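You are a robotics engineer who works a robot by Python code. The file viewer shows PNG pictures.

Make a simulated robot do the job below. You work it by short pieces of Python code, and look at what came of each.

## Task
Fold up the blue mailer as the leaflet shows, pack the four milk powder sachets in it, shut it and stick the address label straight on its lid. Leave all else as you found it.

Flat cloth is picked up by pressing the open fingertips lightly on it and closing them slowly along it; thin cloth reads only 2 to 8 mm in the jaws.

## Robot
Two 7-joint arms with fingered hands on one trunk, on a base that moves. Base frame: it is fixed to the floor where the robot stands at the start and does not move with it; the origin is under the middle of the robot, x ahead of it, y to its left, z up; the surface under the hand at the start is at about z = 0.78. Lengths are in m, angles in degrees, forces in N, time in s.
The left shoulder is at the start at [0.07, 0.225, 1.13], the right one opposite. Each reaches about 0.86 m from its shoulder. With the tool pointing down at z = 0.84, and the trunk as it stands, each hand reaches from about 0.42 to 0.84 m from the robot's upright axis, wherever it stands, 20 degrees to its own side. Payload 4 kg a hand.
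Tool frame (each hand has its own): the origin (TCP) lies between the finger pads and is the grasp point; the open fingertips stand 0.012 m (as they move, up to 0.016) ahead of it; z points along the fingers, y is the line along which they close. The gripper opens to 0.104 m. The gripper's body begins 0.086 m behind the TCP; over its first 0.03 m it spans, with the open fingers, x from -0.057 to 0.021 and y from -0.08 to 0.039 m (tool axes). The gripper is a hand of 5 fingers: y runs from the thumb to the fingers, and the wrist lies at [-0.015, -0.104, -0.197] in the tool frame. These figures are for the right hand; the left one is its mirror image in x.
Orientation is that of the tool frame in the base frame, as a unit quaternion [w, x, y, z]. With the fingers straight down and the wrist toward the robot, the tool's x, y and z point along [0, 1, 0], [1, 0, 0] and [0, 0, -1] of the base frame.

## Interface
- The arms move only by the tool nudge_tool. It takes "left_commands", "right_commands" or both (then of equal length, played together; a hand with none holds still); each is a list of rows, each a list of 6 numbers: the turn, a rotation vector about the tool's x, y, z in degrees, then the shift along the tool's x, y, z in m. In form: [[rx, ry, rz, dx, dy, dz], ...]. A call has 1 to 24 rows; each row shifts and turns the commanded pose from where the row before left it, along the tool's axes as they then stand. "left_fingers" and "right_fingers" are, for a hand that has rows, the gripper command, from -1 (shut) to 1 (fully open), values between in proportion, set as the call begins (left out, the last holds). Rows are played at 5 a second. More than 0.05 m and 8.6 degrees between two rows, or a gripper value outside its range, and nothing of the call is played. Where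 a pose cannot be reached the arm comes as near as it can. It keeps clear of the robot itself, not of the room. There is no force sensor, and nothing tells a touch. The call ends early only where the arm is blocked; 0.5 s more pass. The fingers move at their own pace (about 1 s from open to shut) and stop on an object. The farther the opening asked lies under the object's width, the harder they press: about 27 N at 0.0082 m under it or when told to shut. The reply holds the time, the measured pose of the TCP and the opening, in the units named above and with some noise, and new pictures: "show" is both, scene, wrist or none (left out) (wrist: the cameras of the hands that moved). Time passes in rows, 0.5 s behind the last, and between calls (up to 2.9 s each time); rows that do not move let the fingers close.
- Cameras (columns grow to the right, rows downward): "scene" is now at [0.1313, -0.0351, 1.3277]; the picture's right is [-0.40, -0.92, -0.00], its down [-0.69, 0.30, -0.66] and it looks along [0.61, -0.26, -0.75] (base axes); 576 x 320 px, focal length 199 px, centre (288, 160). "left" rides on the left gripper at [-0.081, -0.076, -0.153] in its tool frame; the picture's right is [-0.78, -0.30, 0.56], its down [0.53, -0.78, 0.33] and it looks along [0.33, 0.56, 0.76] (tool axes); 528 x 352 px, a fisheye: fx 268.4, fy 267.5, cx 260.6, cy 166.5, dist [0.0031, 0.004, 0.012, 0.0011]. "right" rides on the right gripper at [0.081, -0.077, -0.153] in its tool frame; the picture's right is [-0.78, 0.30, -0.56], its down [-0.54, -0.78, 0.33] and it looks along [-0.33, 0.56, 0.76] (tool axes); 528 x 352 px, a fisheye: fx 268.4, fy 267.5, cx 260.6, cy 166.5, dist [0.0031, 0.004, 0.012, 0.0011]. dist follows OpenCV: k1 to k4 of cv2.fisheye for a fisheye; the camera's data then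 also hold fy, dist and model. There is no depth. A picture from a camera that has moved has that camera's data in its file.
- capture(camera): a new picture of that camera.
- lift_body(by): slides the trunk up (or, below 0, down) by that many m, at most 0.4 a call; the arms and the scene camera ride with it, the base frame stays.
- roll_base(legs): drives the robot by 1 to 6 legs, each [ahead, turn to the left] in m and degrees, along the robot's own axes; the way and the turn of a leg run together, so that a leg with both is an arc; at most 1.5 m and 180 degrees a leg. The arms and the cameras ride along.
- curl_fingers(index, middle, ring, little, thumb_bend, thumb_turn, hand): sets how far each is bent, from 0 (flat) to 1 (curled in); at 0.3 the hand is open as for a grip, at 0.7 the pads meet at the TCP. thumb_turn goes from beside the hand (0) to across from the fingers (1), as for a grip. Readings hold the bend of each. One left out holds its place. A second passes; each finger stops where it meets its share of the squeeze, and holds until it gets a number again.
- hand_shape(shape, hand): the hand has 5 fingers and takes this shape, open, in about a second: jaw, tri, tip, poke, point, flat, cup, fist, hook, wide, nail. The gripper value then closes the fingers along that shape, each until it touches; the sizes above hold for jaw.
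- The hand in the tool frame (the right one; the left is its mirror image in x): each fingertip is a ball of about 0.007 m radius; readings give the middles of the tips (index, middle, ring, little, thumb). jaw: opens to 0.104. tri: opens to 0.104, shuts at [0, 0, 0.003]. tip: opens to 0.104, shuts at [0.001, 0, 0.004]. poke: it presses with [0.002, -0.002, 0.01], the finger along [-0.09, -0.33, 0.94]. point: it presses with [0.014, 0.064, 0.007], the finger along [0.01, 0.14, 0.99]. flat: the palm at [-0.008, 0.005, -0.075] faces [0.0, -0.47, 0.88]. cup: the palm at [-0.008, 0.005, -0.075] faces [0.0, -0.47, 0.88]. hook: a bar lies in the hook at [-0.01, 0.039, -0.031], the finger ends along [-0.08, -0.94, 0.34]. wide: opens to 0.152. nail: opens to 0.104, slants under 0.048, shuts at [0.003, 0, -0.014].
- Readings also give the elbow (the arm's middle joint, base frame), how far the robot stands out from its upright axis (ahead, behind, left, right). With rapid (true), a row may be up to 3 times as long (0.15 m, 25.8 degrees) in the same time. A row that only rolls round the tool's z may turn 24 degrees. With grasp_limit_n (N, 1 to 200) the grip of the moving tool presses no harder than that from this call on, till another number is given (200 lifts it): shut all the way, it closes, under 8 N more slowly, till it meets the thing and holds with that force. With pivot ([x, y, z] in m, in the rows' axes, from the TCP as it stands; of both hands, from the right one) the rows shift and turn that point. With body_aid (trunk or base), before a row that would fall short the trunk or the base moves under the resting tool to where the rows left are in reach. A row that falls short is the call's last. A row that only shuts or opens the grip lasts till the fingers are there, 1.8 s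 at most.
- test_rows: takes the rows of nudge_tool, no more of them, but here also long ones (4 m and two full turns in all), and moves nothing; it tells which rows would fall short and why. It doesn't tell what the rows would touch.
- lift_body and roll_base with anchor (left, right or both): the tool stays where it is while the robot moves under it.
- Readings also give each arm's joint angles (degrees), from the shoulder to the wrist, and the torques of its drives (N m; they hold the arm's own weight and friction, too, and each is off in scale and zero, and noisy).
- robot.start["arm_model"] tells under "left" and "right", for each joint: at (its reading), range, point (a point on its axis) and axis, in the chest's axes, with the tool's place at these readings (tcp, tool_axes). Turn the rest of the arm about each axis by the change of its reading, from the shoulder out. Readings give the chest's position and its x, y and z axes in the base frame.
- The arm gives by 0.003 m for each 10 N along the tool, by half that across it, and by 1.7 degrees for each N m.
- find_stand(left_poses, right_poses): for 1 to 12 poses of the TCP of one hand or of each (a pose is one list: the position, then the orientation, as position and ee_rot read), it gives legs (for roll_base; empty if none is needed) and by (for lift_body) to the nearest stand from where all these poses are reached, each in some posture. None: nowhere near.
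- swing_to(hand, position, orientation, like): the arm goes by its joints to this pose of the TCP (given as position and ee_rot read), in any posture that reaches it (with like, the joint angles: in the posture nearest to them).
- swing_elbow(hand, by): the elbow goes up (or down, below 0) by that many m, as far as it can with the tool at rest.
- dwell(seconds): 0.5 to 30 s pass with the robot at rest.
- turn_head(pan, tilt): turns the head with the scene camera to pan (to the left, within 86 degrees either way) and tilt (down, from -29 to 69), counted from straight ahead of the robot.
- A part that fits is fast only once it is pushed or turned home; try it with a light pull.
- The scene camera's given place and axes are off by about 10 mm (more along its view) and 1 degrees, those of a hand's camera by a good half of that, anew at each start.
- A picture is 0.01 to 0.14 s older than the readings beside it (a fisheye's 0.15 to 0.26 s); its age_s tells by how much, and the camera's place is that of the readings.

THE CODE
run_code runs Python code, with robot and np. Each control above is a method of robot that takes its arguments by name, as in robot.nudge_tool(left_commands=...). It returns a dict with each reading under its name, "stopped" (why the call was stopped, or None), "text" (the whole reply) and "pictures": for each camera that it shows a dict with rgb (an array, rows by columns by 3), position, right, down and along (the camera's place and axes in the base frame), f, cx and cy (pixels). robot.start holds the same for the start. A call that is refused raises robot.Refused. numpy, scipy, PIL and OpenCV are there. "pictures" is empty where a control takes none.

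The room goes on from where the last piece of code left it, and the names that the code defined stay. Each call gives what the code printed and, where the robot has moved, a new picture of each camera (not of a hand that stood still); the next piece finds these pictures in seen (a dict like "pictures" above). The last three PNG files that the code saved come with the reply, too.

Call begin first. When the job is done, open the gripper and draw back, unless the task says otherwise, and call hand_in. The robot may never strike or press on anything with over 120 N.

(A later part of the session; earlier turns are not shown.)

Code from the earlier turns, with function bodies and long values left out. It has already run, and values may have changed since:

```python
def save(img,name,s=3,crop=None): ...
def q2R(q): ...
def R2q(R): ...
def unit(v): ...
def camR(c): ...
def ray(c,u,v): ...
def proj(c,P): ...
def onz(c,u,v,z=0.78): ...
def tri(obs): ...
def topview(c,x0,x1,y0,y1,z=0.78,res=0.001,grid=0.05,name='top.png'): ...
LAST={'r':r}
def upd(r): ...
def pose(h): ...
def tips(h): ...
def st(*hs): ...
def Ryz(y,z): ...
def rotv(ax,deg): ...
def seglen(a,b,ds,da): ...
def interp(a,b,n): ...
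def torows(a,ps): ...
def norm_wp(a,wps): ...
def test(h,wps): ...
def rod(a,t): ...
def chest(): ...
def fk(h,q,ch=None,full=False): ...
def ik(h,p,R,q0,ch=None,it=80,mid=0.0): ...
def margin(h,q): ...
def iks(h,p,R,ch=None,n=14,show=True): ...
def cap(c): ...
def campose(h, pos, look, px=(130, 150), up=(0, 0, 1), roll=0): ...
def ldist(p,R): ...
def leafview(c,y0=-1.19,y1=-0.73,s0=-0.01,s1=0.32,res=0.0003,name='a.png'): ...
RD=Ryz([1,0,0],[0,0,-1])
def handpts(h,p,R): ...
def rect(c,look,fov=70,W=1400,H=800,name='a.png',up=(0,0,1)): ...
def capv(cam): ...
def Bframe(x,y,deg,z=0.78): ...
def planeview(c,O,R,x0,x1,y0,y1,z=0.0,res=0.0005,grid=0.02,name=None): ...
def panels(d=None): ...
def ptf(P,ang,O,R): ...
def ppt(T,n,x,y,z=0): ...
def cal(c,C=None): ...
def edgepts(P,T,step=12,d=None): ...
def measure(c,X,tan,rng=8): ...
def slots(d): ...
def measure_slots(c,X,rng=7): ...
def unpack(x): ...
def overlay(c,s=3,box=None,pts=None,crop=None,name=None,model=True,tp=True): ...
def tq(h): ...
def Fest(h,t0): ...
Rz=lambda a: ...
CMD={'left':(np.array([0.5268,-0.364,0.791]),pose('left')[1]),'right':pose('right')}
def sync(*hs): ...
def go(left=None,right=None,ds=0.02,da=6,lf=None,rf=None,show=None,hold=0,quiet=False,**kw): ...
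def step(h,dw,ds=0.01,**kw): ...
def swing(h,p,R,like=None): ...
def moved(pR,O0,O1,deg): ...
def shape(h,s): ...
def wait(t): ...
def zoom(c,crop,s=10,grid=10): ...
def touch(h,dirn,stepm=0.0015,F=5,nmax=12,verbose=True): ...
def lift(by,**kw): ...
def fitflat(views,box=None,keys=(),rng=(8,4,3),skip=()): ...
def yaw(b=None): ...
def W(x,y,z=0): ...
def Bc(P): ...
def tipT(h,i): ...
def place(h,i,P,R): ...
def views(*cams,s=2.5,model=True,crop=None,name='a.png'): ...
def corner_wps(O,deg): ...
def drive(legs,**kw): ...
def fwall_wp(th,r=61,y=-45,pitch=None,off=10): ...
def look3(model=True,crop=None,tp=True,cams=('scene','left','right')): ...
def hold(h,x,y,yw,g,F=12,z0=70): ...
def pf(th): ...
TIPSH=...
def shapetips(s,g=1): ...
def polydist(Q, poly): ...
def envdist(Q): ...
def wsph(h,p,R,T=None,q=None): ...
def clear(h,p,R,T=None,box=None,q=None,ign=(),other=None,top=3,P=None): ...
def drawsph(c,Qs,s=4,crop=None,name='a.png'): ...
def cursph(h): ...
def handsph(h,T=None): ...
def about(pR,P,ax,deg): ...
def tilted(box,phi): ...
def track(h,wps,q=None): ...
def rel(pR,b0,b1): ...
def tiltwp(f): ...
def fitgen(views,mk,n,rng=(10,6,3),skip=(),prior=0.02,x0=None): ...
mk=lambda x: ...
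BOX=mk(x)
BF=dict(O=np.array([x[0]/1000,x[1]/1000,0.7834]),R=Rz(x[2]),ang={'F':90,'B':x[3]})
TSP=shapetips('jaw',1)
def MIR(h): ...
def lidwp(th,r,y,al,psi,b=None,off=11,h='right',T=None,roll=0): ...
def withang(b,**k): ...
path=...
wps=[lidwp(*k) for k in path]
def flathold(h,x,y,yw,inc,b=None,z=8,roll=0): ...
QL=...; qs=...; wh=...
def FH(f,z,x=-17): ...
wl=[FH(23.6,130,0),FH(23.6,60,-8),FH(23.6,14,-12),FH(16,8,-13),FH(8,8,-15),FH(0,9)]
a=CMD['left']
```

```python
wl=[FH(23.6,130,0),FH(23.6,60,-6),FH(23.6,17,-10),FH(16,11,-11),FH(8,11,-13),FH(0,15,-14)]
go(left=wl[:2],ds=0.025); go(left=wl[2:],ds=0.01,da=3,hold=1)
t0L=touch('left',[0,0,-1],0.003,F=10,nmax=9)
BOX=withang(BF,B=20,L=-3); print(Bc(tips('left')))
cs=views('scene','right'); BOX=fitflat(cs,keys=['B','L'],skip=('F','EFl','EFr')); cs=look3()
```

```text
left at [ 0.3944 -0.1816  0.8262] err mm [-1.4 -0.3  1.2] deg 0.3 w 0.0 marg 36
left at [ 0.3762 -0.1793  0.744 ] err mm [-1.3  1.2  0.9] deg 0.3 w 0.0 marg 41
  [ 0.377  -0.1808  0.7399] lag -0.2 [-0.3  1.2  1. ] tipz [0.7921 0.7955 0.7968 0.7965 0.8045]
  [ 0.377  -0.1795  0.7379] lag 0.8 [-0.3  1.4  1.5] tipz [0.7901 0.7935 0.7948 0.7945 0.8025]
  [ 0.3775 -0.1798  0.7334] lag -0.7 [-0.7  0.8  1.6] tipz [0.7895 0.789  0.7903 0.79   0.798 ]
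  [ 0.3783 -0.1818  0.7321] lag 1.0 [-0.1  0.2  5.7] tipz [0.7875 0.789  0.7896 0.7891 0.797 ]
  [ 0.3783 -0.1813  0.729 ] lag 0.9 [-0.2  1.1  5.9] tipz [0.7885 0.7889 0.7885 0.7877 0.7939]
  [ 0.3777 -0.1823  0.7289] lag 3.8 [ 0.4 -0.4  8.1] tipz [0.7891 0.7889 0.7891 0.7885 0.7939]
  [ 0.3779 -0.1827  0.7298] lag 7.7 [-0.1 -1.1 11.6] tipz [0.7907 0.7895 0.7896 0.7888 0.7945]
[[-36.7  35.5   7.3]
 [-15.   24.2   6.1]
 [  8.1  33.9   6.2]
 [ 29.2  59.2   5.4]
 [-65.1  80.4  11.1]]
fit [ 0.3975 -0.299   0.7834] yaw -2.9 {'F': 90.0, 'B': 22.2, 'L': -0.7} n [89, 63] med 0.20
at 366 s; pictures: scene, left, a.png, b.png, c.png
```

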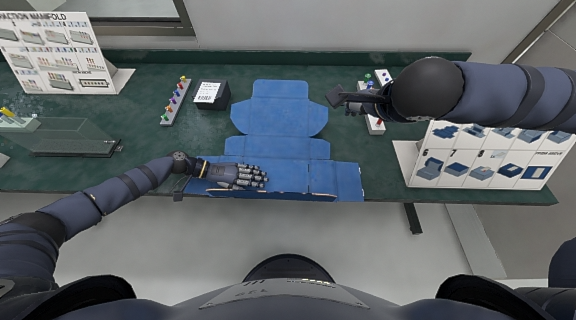

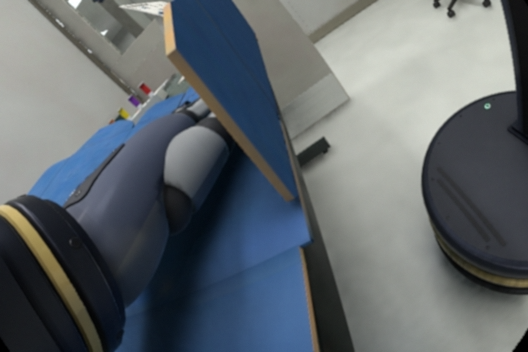

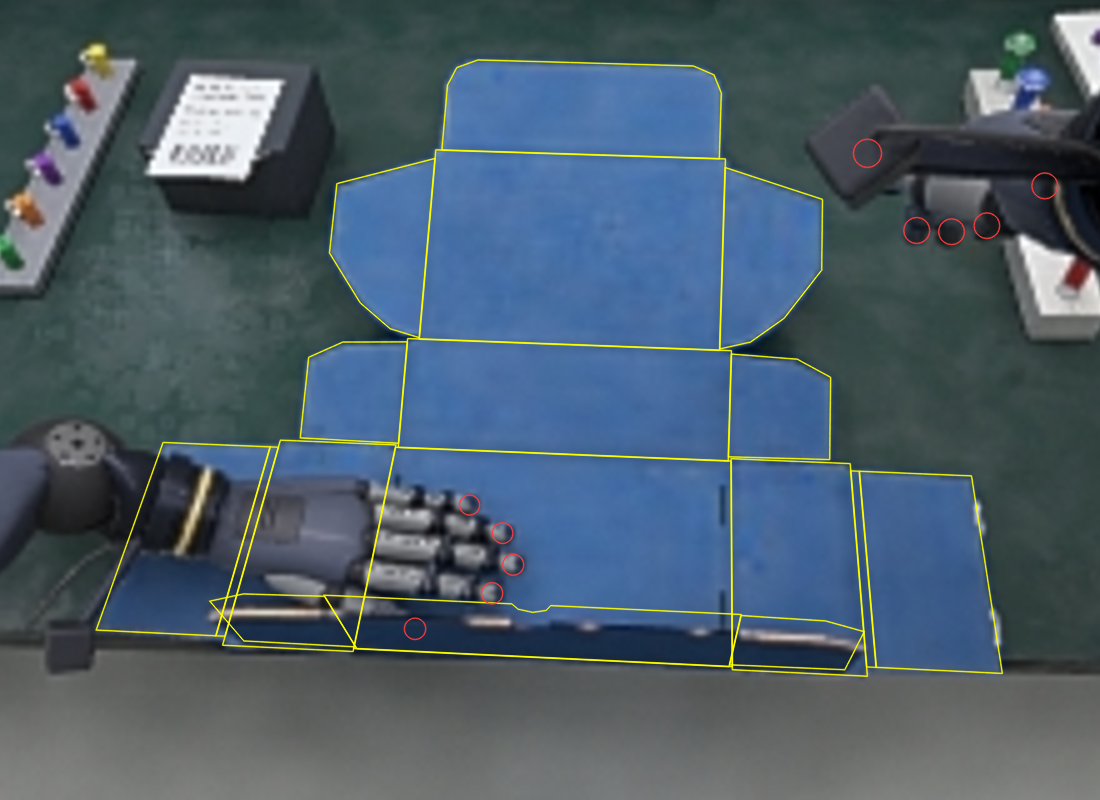

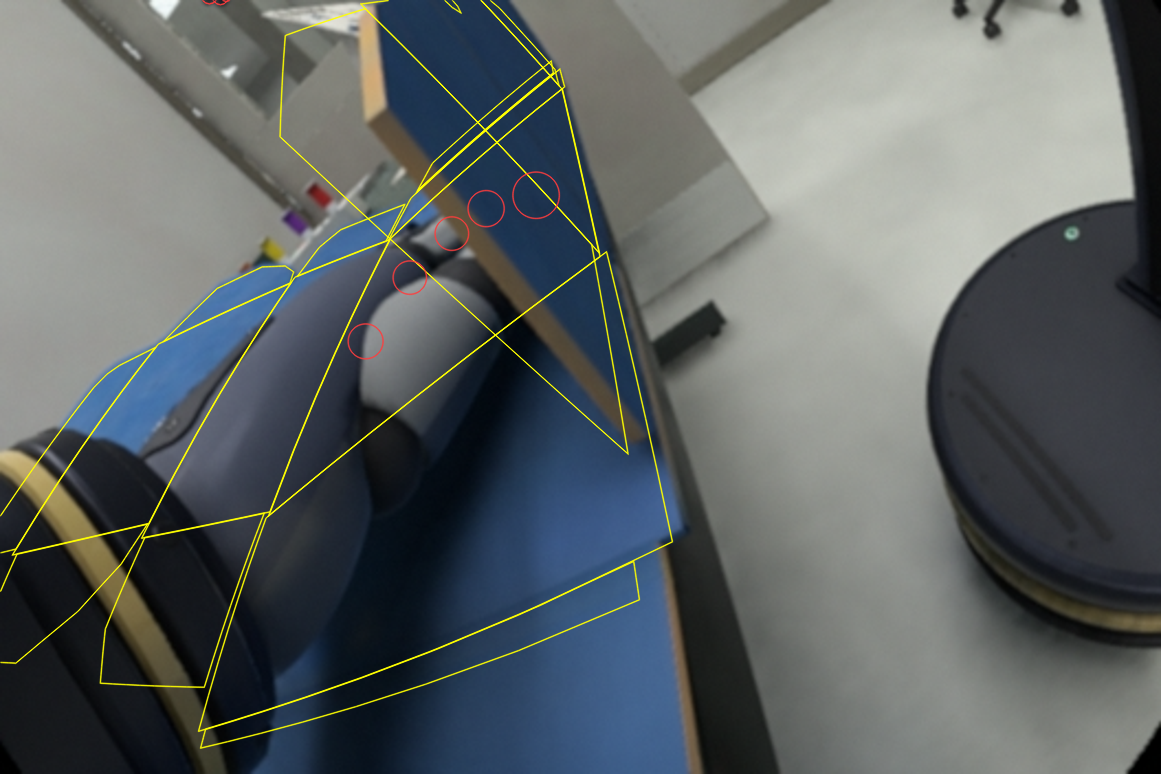

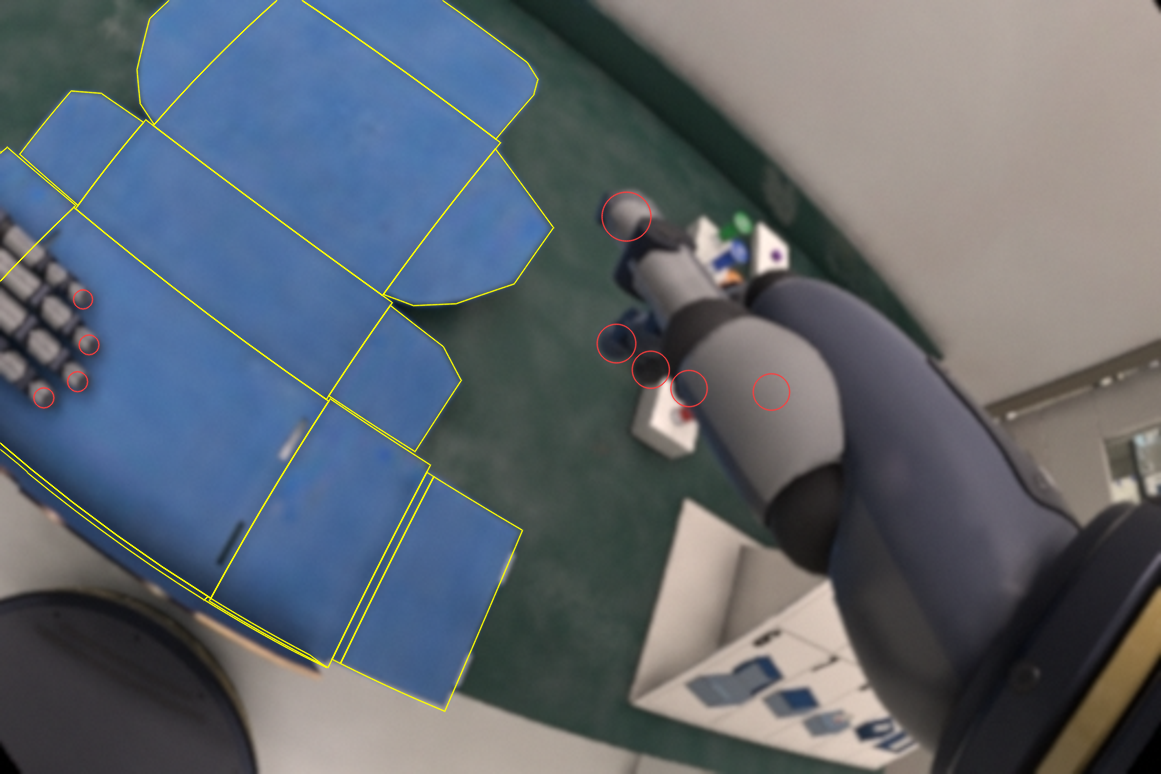

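```python
BOX['ang']['F']=81; BF=BOX
def curq(h): return np.array(LAST['r'][h+'_joint angles'],float)
def jpath(h,target,qlike=None,n=8,start=None,q0=None):
    q0=curq(h) if q0 is None else q0; start=start or CMD[h]
    q1,e=ik(h,*target,q0 if qlike is None else qlike,it=100,mid=0.1); 
    if e>2e-3: print('jpath: ik err',e)
    out=[]
    for t in np.arange(1,n+1)/n:
        p,R=fk(h,q0+(q1-q0)*t); out.append((start[0]+(target[0]-start[0])*t,R))
    out[-1]=target; return out
def check(h,wps,box=None,T=None,other='auto',ign=(),ds=0.02,da=10,start=None,q=None,top=2,verbose=True):
    a=start or CMD[h]; q=curq(h) if q is None else q; oh='left' if h=='right' else 'right'
    if isinstance(other,str): other=cursph(oh)
    P=panels(); worst=99
    for i,w in enumerate(norm_wp(a,wps)):
        res=[];mg=99;em=0; b=box[i] if isinstance(box,list) else box
        for pr in (interp(a,w,seglen(a,w,ds,da)) if not isinstance(box,list) else [w]):
            q,e=ik(h,*pr,q,it=30,mid=0.1); res+=clear(h,*pr,T,b,q,ign,other,top=top,P=P); mg=min(mg,margin(h,q)); em=max(em,e)
        best={}
        for d,n,k in sorted(res): best.setdefault(n,(d,n,k))
        best=list(best.values())[:top]; worst=min(worst,best[0][0]); a=w
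        if verbose: print(i,best,'marg %.0f'%mg,'ikerr %.3f'%em if em>2e-3 else '',q.round(0))
    return worst
TSP=np.array(LAST['r']['right_fingertips'])
wa=lidwp(19,150,-215,10,35); wb_=lidwp(18,175,-160,12,35); wc=lidwp(19,172,-118,16,35)
wup=(wa[0]+[-0.03,0,0.13],wa[1])
wps=jpath('right',wup,[18,12,-10,72,94,-44,82],n=6)+[wa,wb_,wc]
check('right',wps,top=3); print(test('right',wps))
```

```text
0 [(153.5, 'leaflet', 'lit_p'), (193.4, 'rack', 'lit_tip'), (194.9, 'EBr', 'mid_tip')] marg 10  [ 85.  63. -81. 130.  67. -71.  80.]
1 [(117.7, 'leaflet', 'palm'), (158.6, 'rack', 'lit_tip'), (174.7, 'Dr', 'rng_tip')] marg 17  [ 74.  68. -73. 120.  82. -57.  75.]
2 [(90.7, 'leaflet', 'palm'), (133.6, 'rack', 'lit_tip'), (151.6, 'Dr', 'rng_tip')] marg 28  [ 62.  68. -65. 110.  99. -48.  72.]
3 [(56.4, 'leaflet', 'cuff'), (121.8, 'rack', 'rng_p'), (132.4, 'Dr', 'rng_tip')] marg 37  [ 46.  66. -52. 103. 112. -42.  75.]
4 [(35.6, 'leaflet', 'cam'), (106.7, 'rack', 'mid_p'), (118.0, 'Dr', 'rng_tip')] marg 42  [ 29.  59. -35. 101. 112. -38.  90.]
5 [(-10.1, 'leaflet', 'cam'), (95.1, 'rack', 'thb_tip'), (106.7, 'Dr', 'mid_d')] marg 40  [ 22.  56. -32. 104. 101. -24. 120.]
6 [(-22.8, 'leaflet', 'cam'), (11.6, 'table', 'mid_p'), (20.4, 'Dr', 'rng_tip')] marg 43  [ 14.  29. -13.  81.  98. -42.  91.]
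7 [(6.3, 'leaflet', 'wrist'), (10.6, 'Dr', 'mid_tip'), (13.0, 'table', 'mid_p')] marg 44  [ 19.  21. -13.  77.  90. -42.  93.]
8 [(1.4, 'Dr', 'lit_p'), (4.6, 'EBr', 'palm'), (9.6, 'L', 'rng_tip')] marg 38  [ 18.  15. -12.  75.  92. -41.  86.]
every row is in reach
right fingertips at the last pose, as now bent (base frame): [[0.648, -0.439, 0.832], [0.636, -0.428, 0.827], [0.622, -0.421, 0.821], [0.595, -0.425, 0.803], [0.649, -0.5, 0.821]]
at 366 s; pictures: scene
```

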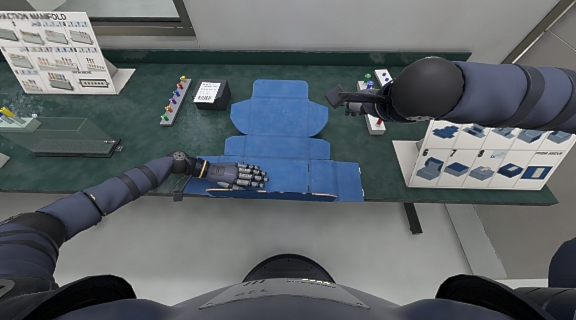

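```python
wa=lidwp(15,165,-205,-35,35); wb_=lidwp(15,178,-160,-12,35); wc=lidwp(19,176,-125,10,35)
wup=(wa[0]+[-0.03,0.03,0.14],wa[1])
qs=iks('right',*wup)
wps=jpath('right',wup,qs[0] if abs(qs[0][4])<0 else [40,30,-40,90,90,-60,120],n=6)+[wa,wb_,wc]
check('right',wps,top=3); print(test('right',wps))
path=[(24,172,-112,18,35),(32,168,-106,24,32),(42,165,-102,28,27),(65,160,-95,34,14),(90,160,-95,39,0),(115,160,-95,44,-12),(142,160,-95,45,-20)]
check('right',[lidwp(*k) for k in path],box=[withang(BF,B=k[0],L=0) for k in path],top=4,start=wc,q=[18,15,-12,75,92,-41,86])
```

```text
[  86.   43.  -87.   97. -106.   65.    4.] m 47 elbow [ 0.29 -0.78  1.18]
   [  43.    4.   -9.   97.   21. -110.  145.] m 5 elbow [ 0.27 -0.59  0.97]
   [-63. 146.  49.  97. -85.  38.   7.] m 1 elbow [ 0.29 -0.74  1.31]
0 [(161.6, 'leaflet', 'lit_tip'), (202.8, 'Dr', 'mid_tip'), (203.9, 'EBr', 'mid_tip')] marg 7  [ 88.  56. -86. 135.  51. -83.  98.]
1 [(152.8, 'leaflet', 'lit_d'), (182.0, 'rack', 'lit_tip'), (182.7, 'Dr', 'mid_tip')] marg 11  [ 79.  57. -79. 131.  47. -78. 112.]
2 [(150.4, 'leaflet', 'lit_p'), (159.8, 'rack', 'lit_tip'), (160.1, 'Dr', 'rng_tip')] marg 15  [ 67.  54. -67. 125.  45. -77. 125.]
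3 [(135.3, 'Dr', 'rng_tip'), (150.7, 'rack', 'lit_tip'), (150.9, 'leaflet', 'palm')] marg 21  [ 55.  46. -51. 118.  44. -82. 137.]
4 [(115.6, 'Dr', 'rng_tip'), (140.1, 'EBr', 'lit_tip'), (142.5, 'L', 'rng_tip')] marg 22  [ 45.  31. -33. 109.  40. -93. 145.]
5 [(103.5, 'Dr', 'idx_tip'), (122.4, 'L', 'rng_tip'), (132.6, 'T', 'mid_tip')] marg 9  [  45.   12.  -18.   97.   31. -106.  154.]
6 [(4.9, 'Dr', 'rng_tip'), (25.9, 'table', 'rng_tip'), (48.4, 'EBr', 'lit_d')] marg 10  [ 33.   2.  -3.  83.  16. -89. 132.]
7 [(0.9, 'Dr', 'lit_d'), (21.5, 'table', 'lit_tip'), (37.0, 'EBr', 'lit_p')] marg 25  [ 25.   4.   1.  85.  36. -70. 123.]
8 [(-3.6, 'Dr', 'lit_p'), (11.6, 'L', 'rng_tip'), (14.5, 'EBr', 'palm')] marg 28  [ 17.   8.  -2.  79.  72. -50.  97.]
every row is in reach
right fingertips at the last pose, as now bent (base frame): [[0.651, -0.446, 0.834], [0.639, -0.435, 0.829], [0.625, -0.428, 0.823], [0.597, -0.432, 0.807], [0.65, -0.507, 0.827]]
0 [(-3.1, 'Dr', 'lit_p'), (0.9, 'L', 'mid_tip'), (1.7, 'EBr', 'palm'), (26.2, 'table', 'mid_p')] marg 35  [ 16.  12.  -8.  75.  97. -43.  75.]
1 [(0.2, 'EBr', 'palm'), (0.5, 'L', 'mid_tip'), (0.6, 'Dr', 'idx_tip'), (26.2, 'B', 'lit_p')] marg 31  [ 17.   8.  -2.  70. 106. -54.  55.]
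2 [(-0.2, 'Dr', 'thb_d'), (0.5, 'L', 'mid_tip'), (4.7, 'EBr', 'palm'), (23.4, 'table', 'wrist')] marg 29  [ 19.   6.   2.  65. 110. -66.  42.]
3 [(-1.8, 'Dr', 'thb_p'), (0.5, 'L', 'mid_tip'), (27.0, 'EBr', 'palm'), (34.5, 'B', 'lit_d')] marg 33  [ 22.  10.  -1.  66. 112. -82.  23.]
4 [(0.5, 'L', 'mid_tip'), (0.9, 'Dr', 'thb_p'), (29.6, 'leaflet', 'arm'), (41.9, 'B', 'lit_tip')] marg 30  [ 20.  19.  -7.  82. 110. -85.   9.]
5 [(0.5, 'L', 'mid_tip'), (6.3, 'Dr', 'rng_tip'), (39.0, 'T', 'thb_tip'), (46.5, 'B', 'lit_tip')] marg 38  [ 10.  28. -10. 104. 102. -77.  -2.]
6 [(0.5, 'L', 'mid_tip'), (5.2, 'Dr', 'rng_tip'), (34.5, 'T', 'thb_d'), (43.4, 'F', 'idx_tip')] marg 23  [-11.  31.  -7. 121.  90. -62. -26.]
at 366 s; pictures: scene
```

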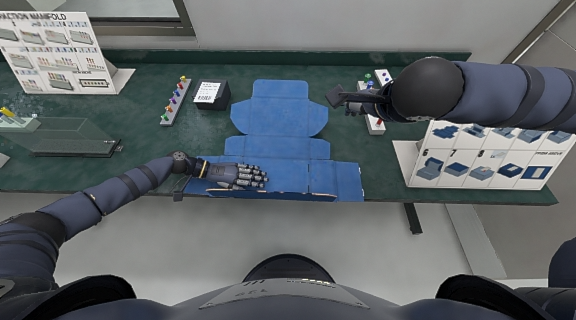

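```python
go(right=wps[:6],ds=0.025,hold=1); st('right')
if np.linalg.norm(pose('right')[0]-CMD['right'][0])>0.003: sync('right')
wa=lidwp(14,163,-208,-35,35)
go(right=[wa,wb_],ds=0.012,da=4,hold=1); st('right'); print(clear('right',*pose('right'),q=curq('right'),top=5))
cs=look3(cams=('scene','right'))
```

```text
right at [ 0.6095 -0.4676  1.0099] err mm [-0.1  0.1 -1.7] deg 0.1 w 0.0456 marg -1
right p [ 0.6095 -0.4676  1.0099] y [-0.13 -0.46 -0.88] z [ 0.63  0.64 -0.43] w 0.0456 q [58.7, 33.4, -47.5, 97.1, 55.2, -87.2, 172.8] elb [0.2862, -0.7382, 1.0624]
right at [ 0.6394 -0.4689  0.8771] err mm [ 0.3  2.  -2.3] deg 0.1 w 0.0456 marg 22
right p [ 0.6394 -0.4689  0.8771] y [ 0.13 -0.18 -0.98] z [ 0.63  0.77 -0.06] w 0.0456 q [36.9, 33.9, -43.3, 84.1, 59.0, -43.8, 149.6] elb [0.2164, -0.7421, 0.9832]
[(0.4, 'Dr', 'lit_d'), (19.3, 'table', 'lit_tip'), (35.5, 'EBr', 'lit_p'), (43.5, 'L', 'rng_tip'), (58.7, 'B', 'lit_d')]
at 377 s; pictures: scene, right, a.png, b.png
```

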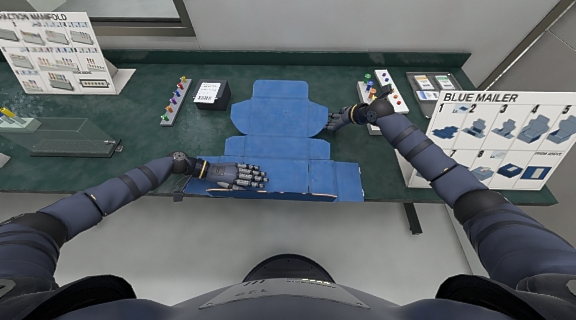

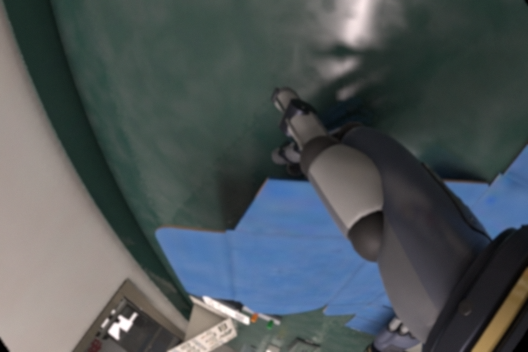

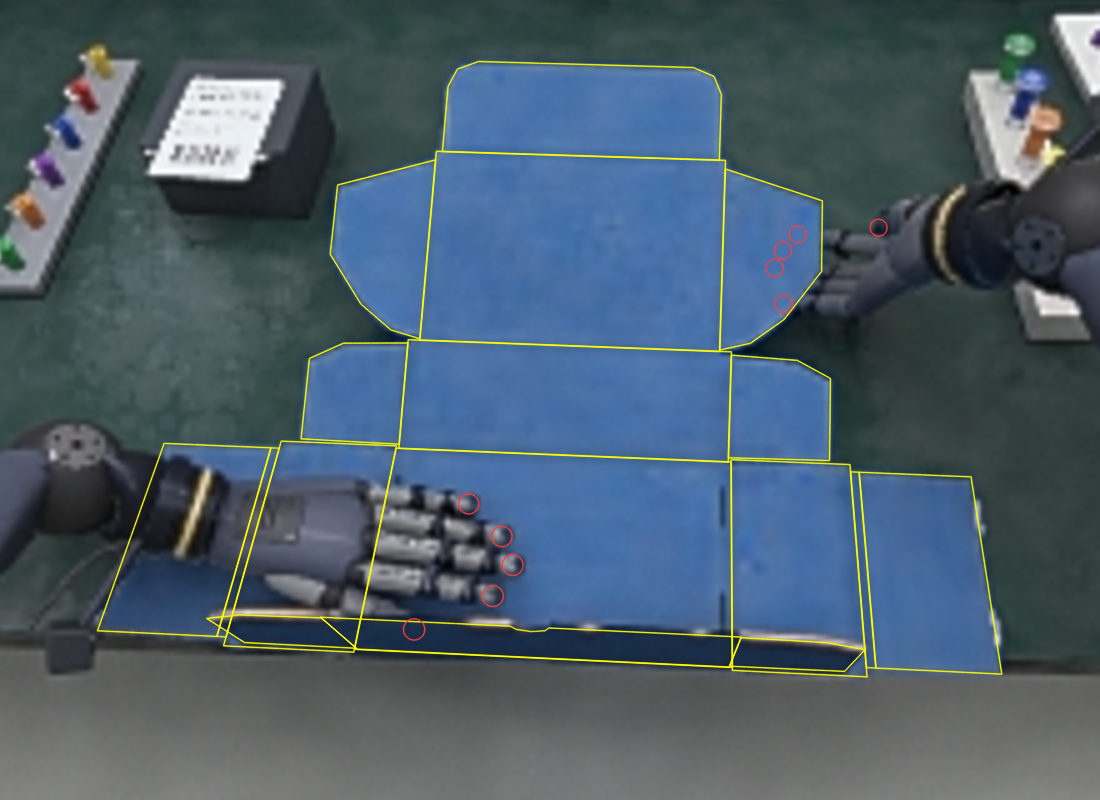

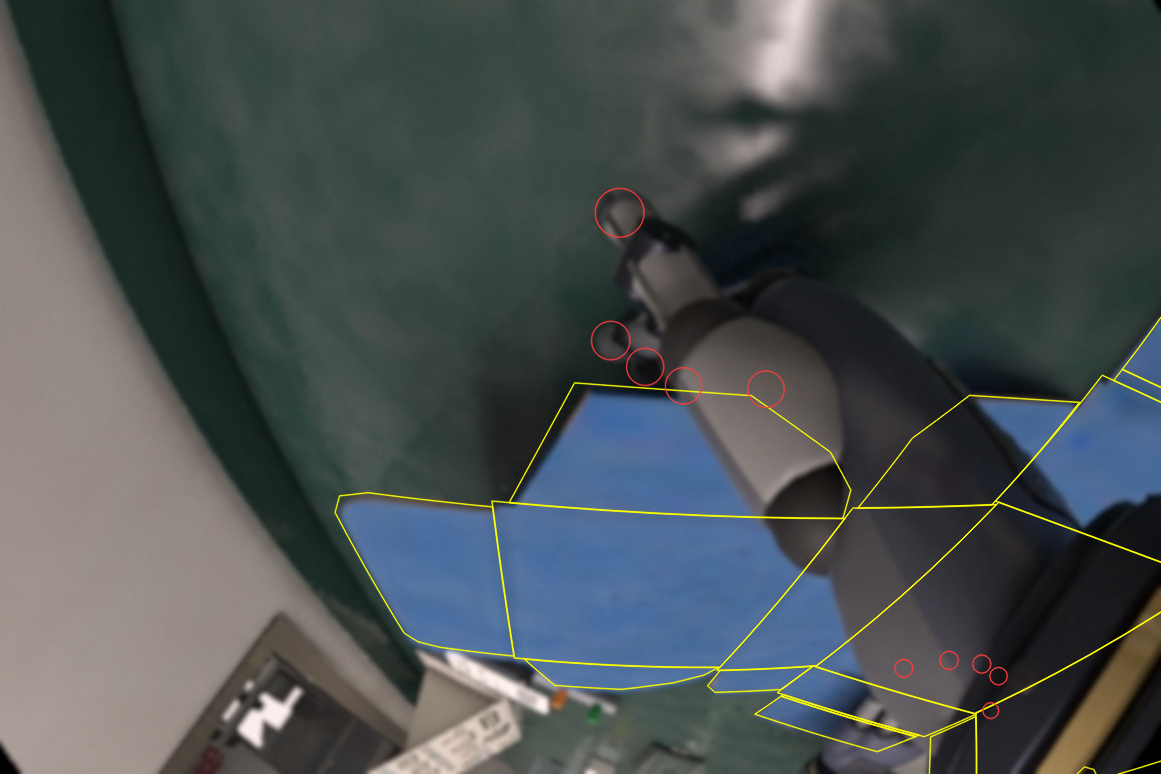

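```python
def envclear(h,top=2):
    Q,N=wsph(h,*pose(h),q=curq(h)); D=envdist(Q[:,:3]); return sorted((round(float((d-Q[:,3]).min()*1000)),n,N[(d-Q[:,3]).argmin()]) for n,d in D.items())[:top]
print(envclear('right',3))
for k in [(19,176,-125,10,35)]+path[:3]+[(53,162,-98,31,21),path[3]]:
    go(right=[lidwp(*k)],ds=0.012,da=4,quiet=True); e=envclear('right',3); print(k[0],e,curq('right'),LAST['r']['right_elbow'],Fest('left',t0L).round(1),(pose('right')[0]-CMD['right'][0]).round(3))
    BOX=withang(BF,B=k[0])
    if min(d for d,n,_ in e if n!='table')<18: break
cs=look3(cams=('scene','right'))
```

```text
[(19, 'table', 'lit_tip'), (65, 'leaflet', 'arm'), (93, 'rack', 'palm')]
19 [(18, 'table', 'lit_tip'), (40, 'rack', 'cam'), (55, 'leaflet', 'arm')] [ 25.3  29.6 -34.9  78.8  98.3 -25.7  99.7] [0.1768, -0.7235, 0.94] [-0.8 -1.4 12.2] [ 0.001  0.001 -0.001]
24 [(24, 'table', 'lit_d'), (27, 'rack', 'cam'), (64, 'leaflet', 'arm')] [ 18.7  20.1 -21.3  74.4 112.5 -34.1  70.6] [0.1544, -0.6787, 0.9097] [-0.7 -1.8 13.8] [ 0.     0.001 -0.001]
32 [(25, 'rack', 'cam'), (27, 'table', 'wrist'), (62, 'leaflet', 'arm')] [ 17.8  14.4 -12.9  68.7 120.2 -47.4  50. ] [0.1543, -0.6448, 0.8961] [-0.9 -2.2 13.3] [ 0.003 -0.    -0.001]
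42 [(21, 'table', 'wrist'), (36, 'rack', 'cam'), (53, 'leaflet', 'arm')] [ 19.6  13.3 -10.1  64.6 123.2 -59.4  37.2] [0.1627, -0.6424, 0.9009] [-1.5 -1.1 14.3] [ 0.001  0.    -0.001]
53 [(30, 'table', 'wrist'), (45, 'leaflet', 'arm'), (59, 'rack', 'cam')] [ 21.6  14.1  -9.9  63.2 123.3 -69.   27.8] [0.1707, -0.6471, 0.9063] [ 0.1 -1.2 12.7] [ 0.     0.001 -0.001]
65 [(35, 'leaflet', 'arm'), (53, 'table', 'wrist'), (54, 'rack', 'wrist')] [ 23.2  16.9 -12.1  65.  123.  -75.6  19. ] [0.1793, -0.6625, 0.9149] [-0.9 -1.3 13.2] [ 0.002  0.    -0.   ]
at 386 s; pictures: scene, right, a.png, b.png
```

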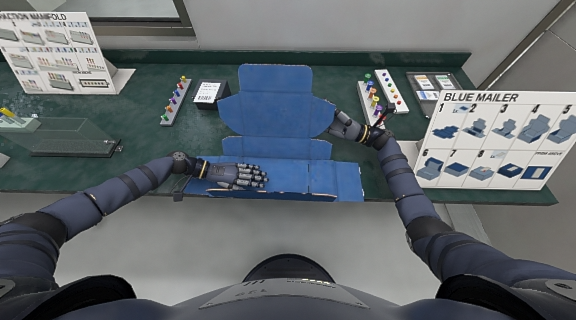

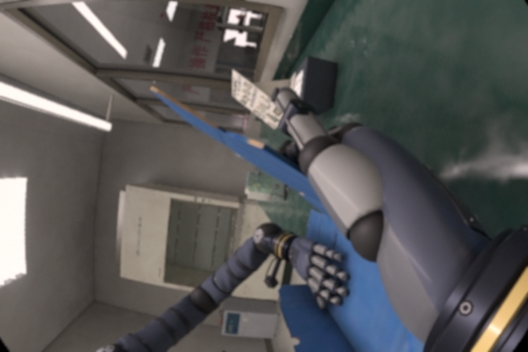

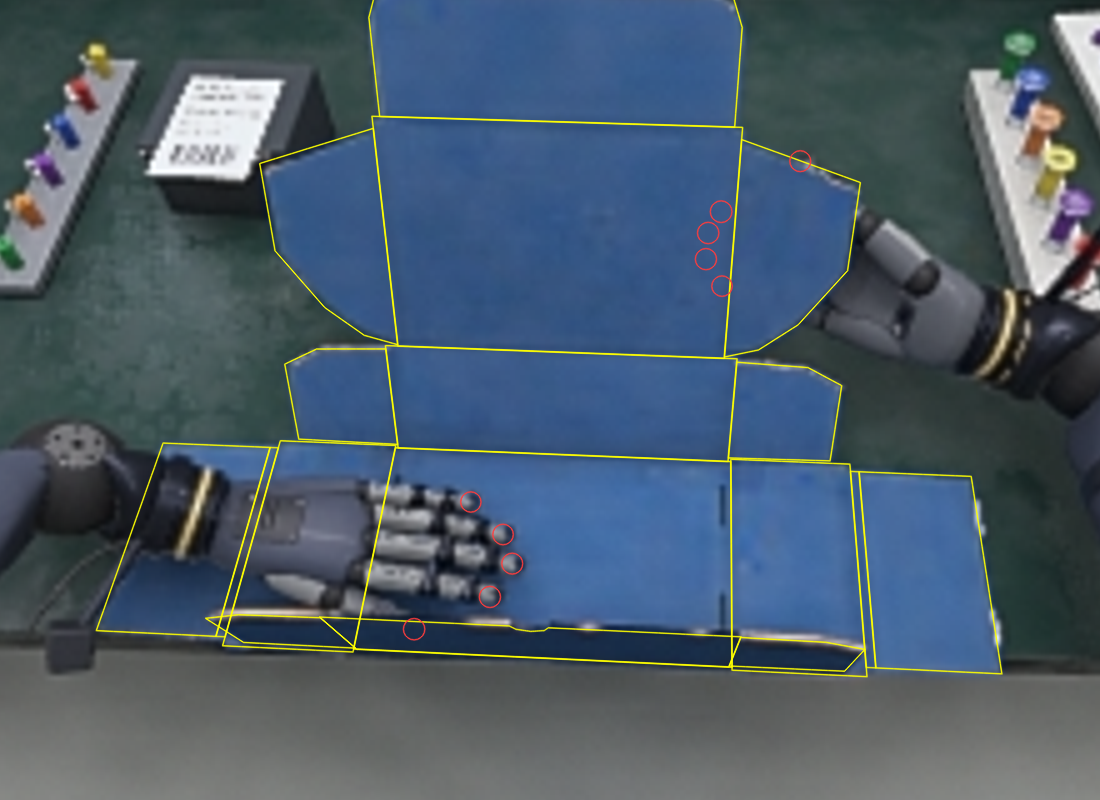

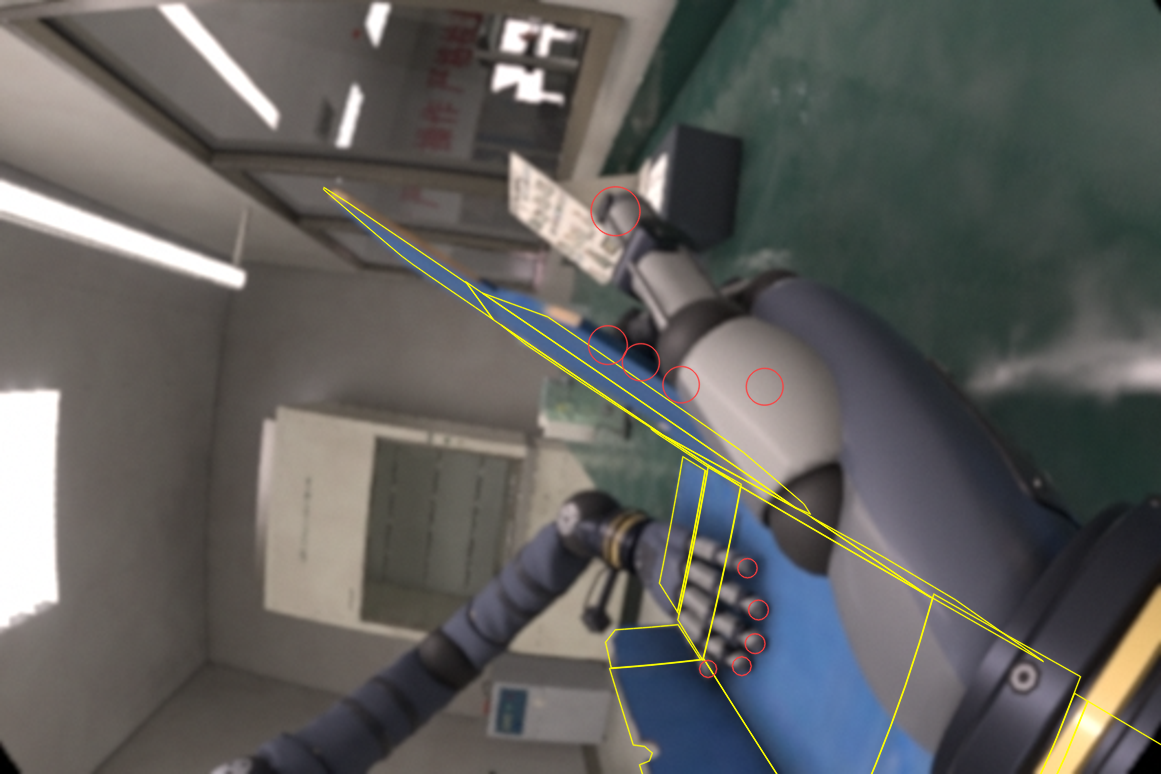

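```python
path2=[(77,158,-95,37,7),(90,156,-95,39,0),(103,154,-95,42,-7),(115,152,-95,44,-14),(128,150,-95,45,-20)]
for k in path2:
    go(right=[lidwp(*k)],ds=0.012,da=4,quiet=True); e=envclear('right',3); print(k[0],e,curq('right'),Fest('left',t0L).round(1),(pose('right')[0]-CMD['right'][0]).round(3))
    BOX=withang(BF,B=k[0])
    if min(d for d,n,_ in e)<15: break
cs=look3(); print(clear('left',*pose('left'),top=6),clear('left',*pose('left'),box=withang(BF,B=140),top=6))
```

```text
77 [(27, 'leaflet', 'arm'), (61, 'rack', 'wrist'), (81, 'table', 'arm')] [ 23.2  19.6 -13.   70.4 120.  -80.   12.2] [-1.  -2.2 14.3] [0.001 0.001 0.001]
90 [(27, 'leaflet', 'arm'), (91, 'rack', 'wrist'), (100, 'table', 'arm')] [ 20.2  23.2 -13.2  80.8 115.2 -80.2   6.5] [-0.4 -1.6 13. ] [ 0.003 -0.001  0.   ]
103 [(38, 'leaflet', 'wrist'), (118, 'table', 'lit_tip'), (132, 'rack', 'wrist')] [ 16.5  27.  -13.4  91.9 109.4 -79.    1.2] [-0.3 -1.7 12.9] [ 0.001 -0.001 -0.001]
115 [(71, 'leaflet', 'wrist'), (118, 'table', 'lit_tip'), (180, 'rack', 'wrist')] [ 10.6  30.6 -12.8 104.3 101.8 -74.5  -2.4] [-0.6 -1.4 12.6] [0.001 0.    0.   ]
128 [(111, 'table', 'lit_tip'), (114, 'leaflet', 'wrist'), (226, 'rack', 'palm')] [  1.2  33.  -11.1 115.6  92.5 -67.3  -8.5] [-0.6 -1.8 12.7] [-0.    -0.001 -0.   ]
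[(-2.9, 'base', 'mid_tip'), (-2.4, 'Sl', 'thb_p'), (0.5, 'table', 'mid_tip'), (5.1, 'F', 'thb_tip'), (8.7, 'EBl', 'palm'), (12.2, 'EFl', 'thb_d')] [(-5.2, 'EBl', 'palm'), (-2.9, 'base', 'mid_tip'), (-2.4, 'Sl', 'thb_p'), (0.5, 'table', 'mid_tip'), (2.8, 'B', 'lit_p'), (5.1, 'F', 'thb_tip')]
at 393 s; pictures: scene, right, left, a.png, b.png, c.png
```

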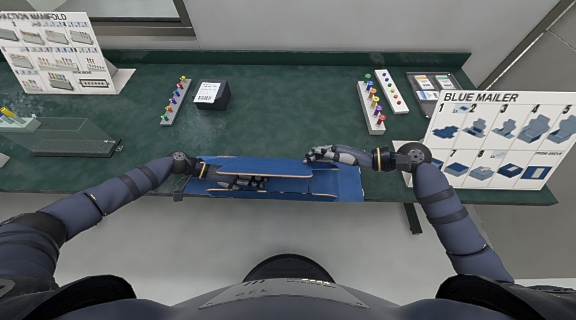

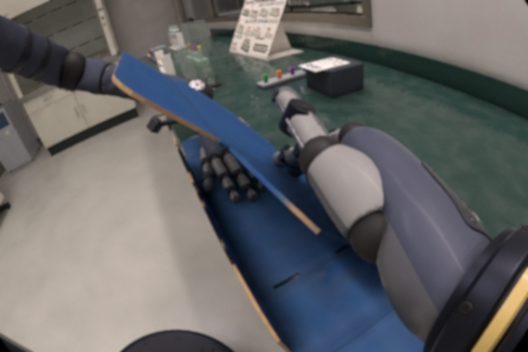

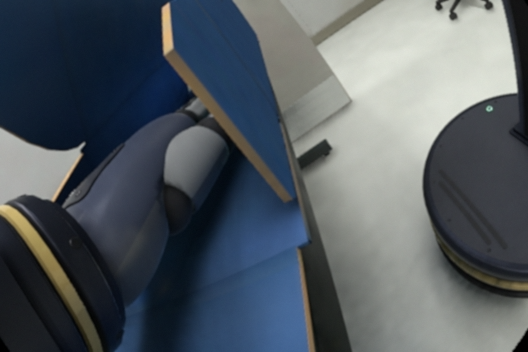

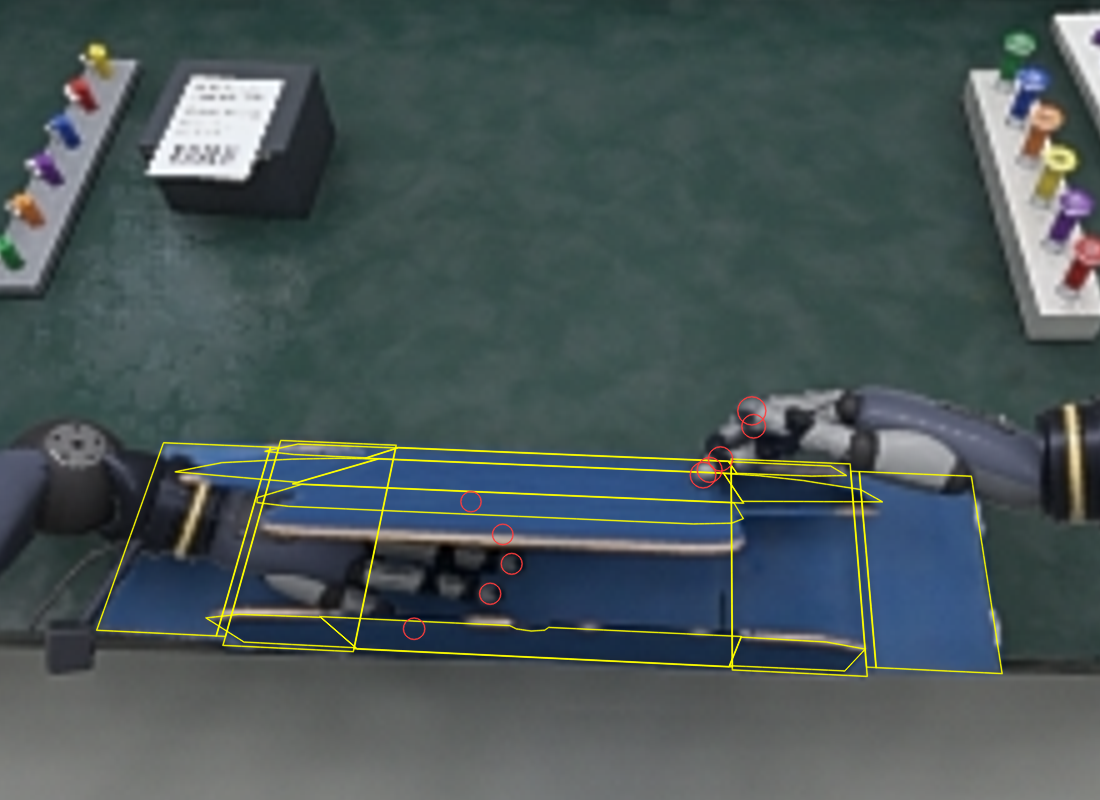

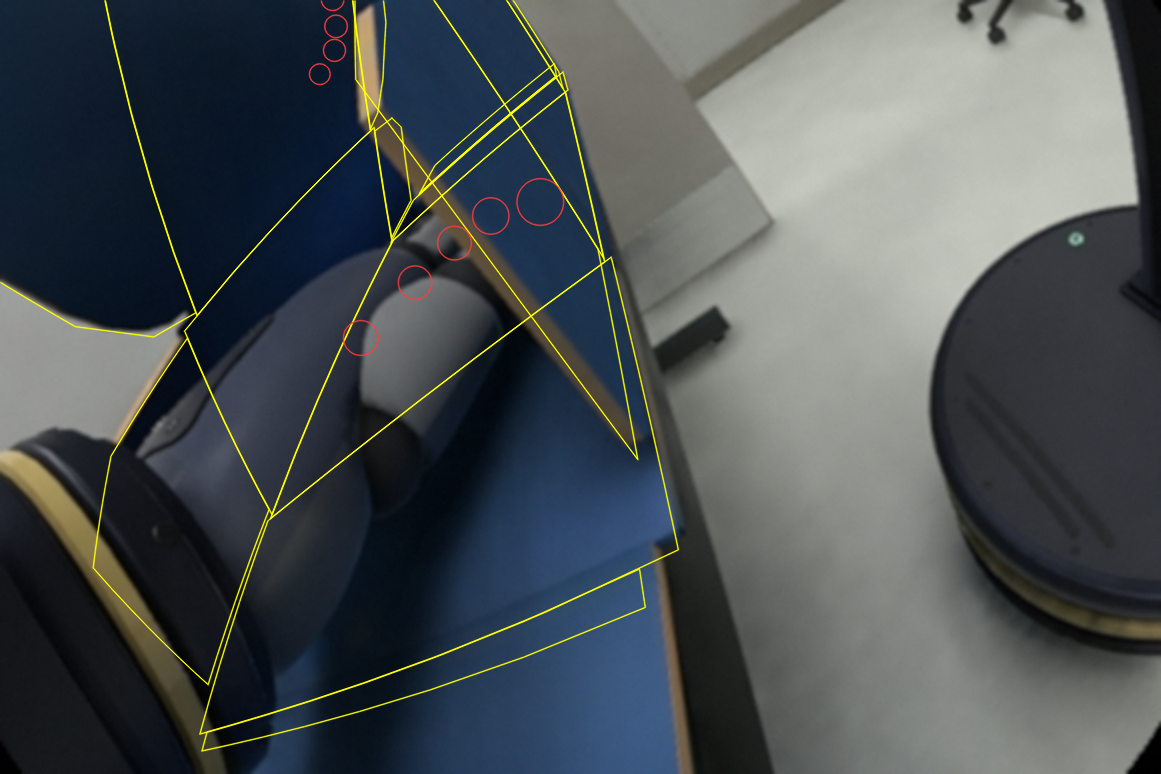

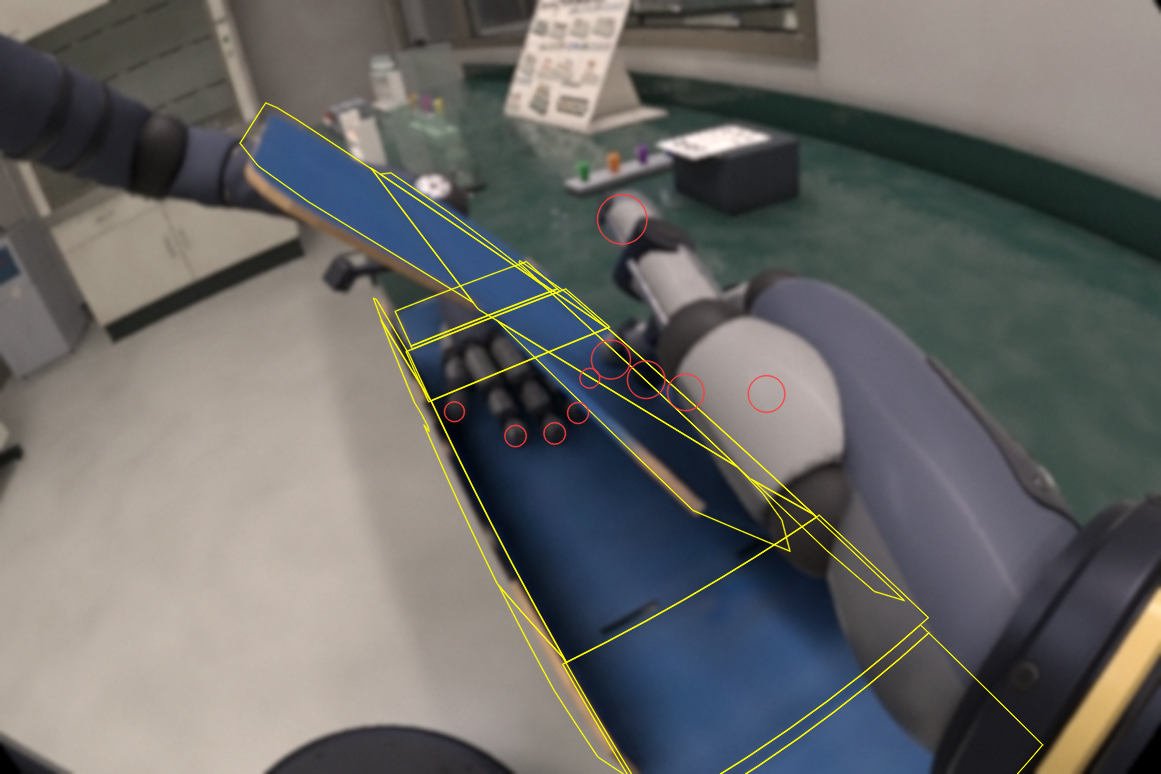

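```python
go(right=[lidwp(134,149,-95,45,-22),lidwp(141,148,-95,45,-24)],ds=0.008,da=3); wait(4)
BOX=withang(BF,B=137,L=5); c1=capv('left'); overlay(c1,s=2.2,name='c.png'); print(Fest('left',t0L))
go(right=[lidwp(*k) for k in path2[::-1]],ds=0.012,da=4); print(envclear('right'))
BOX=withang(BF,B=95,L=0)
cs=views('scene','right'); BOX=fitflat(cs[:1],keys=['B','L'],skip=('F','EFl','EFr'),rng=(20,10,4)); cs=look3(cams=('scene','right'))
```

```text
right at [ 0.3127 -0.4281  0.8721] err mm [ 0.2 -2.  -0.6] deg 0.6 w 0.0461 marg 22
[-0.6255 -1.884  13.4613]
right at [ 0.4717 -0.4366  0.9516] err mm [0.6 1.2 0.1] deg 0.4 w 0.0461 marg 35
[(28, 'leaflet', 'arm'), (60, 'rack', 'wrist')]
fit [ 0.3968 -0.2987  0.7834] yaw -3.0 {'F': 81.0, 'B': 95.0, 'L': 0.0} n [21] med 0.08
at 403 s; pictures: scene, right, c.png, a.png, b.png
```

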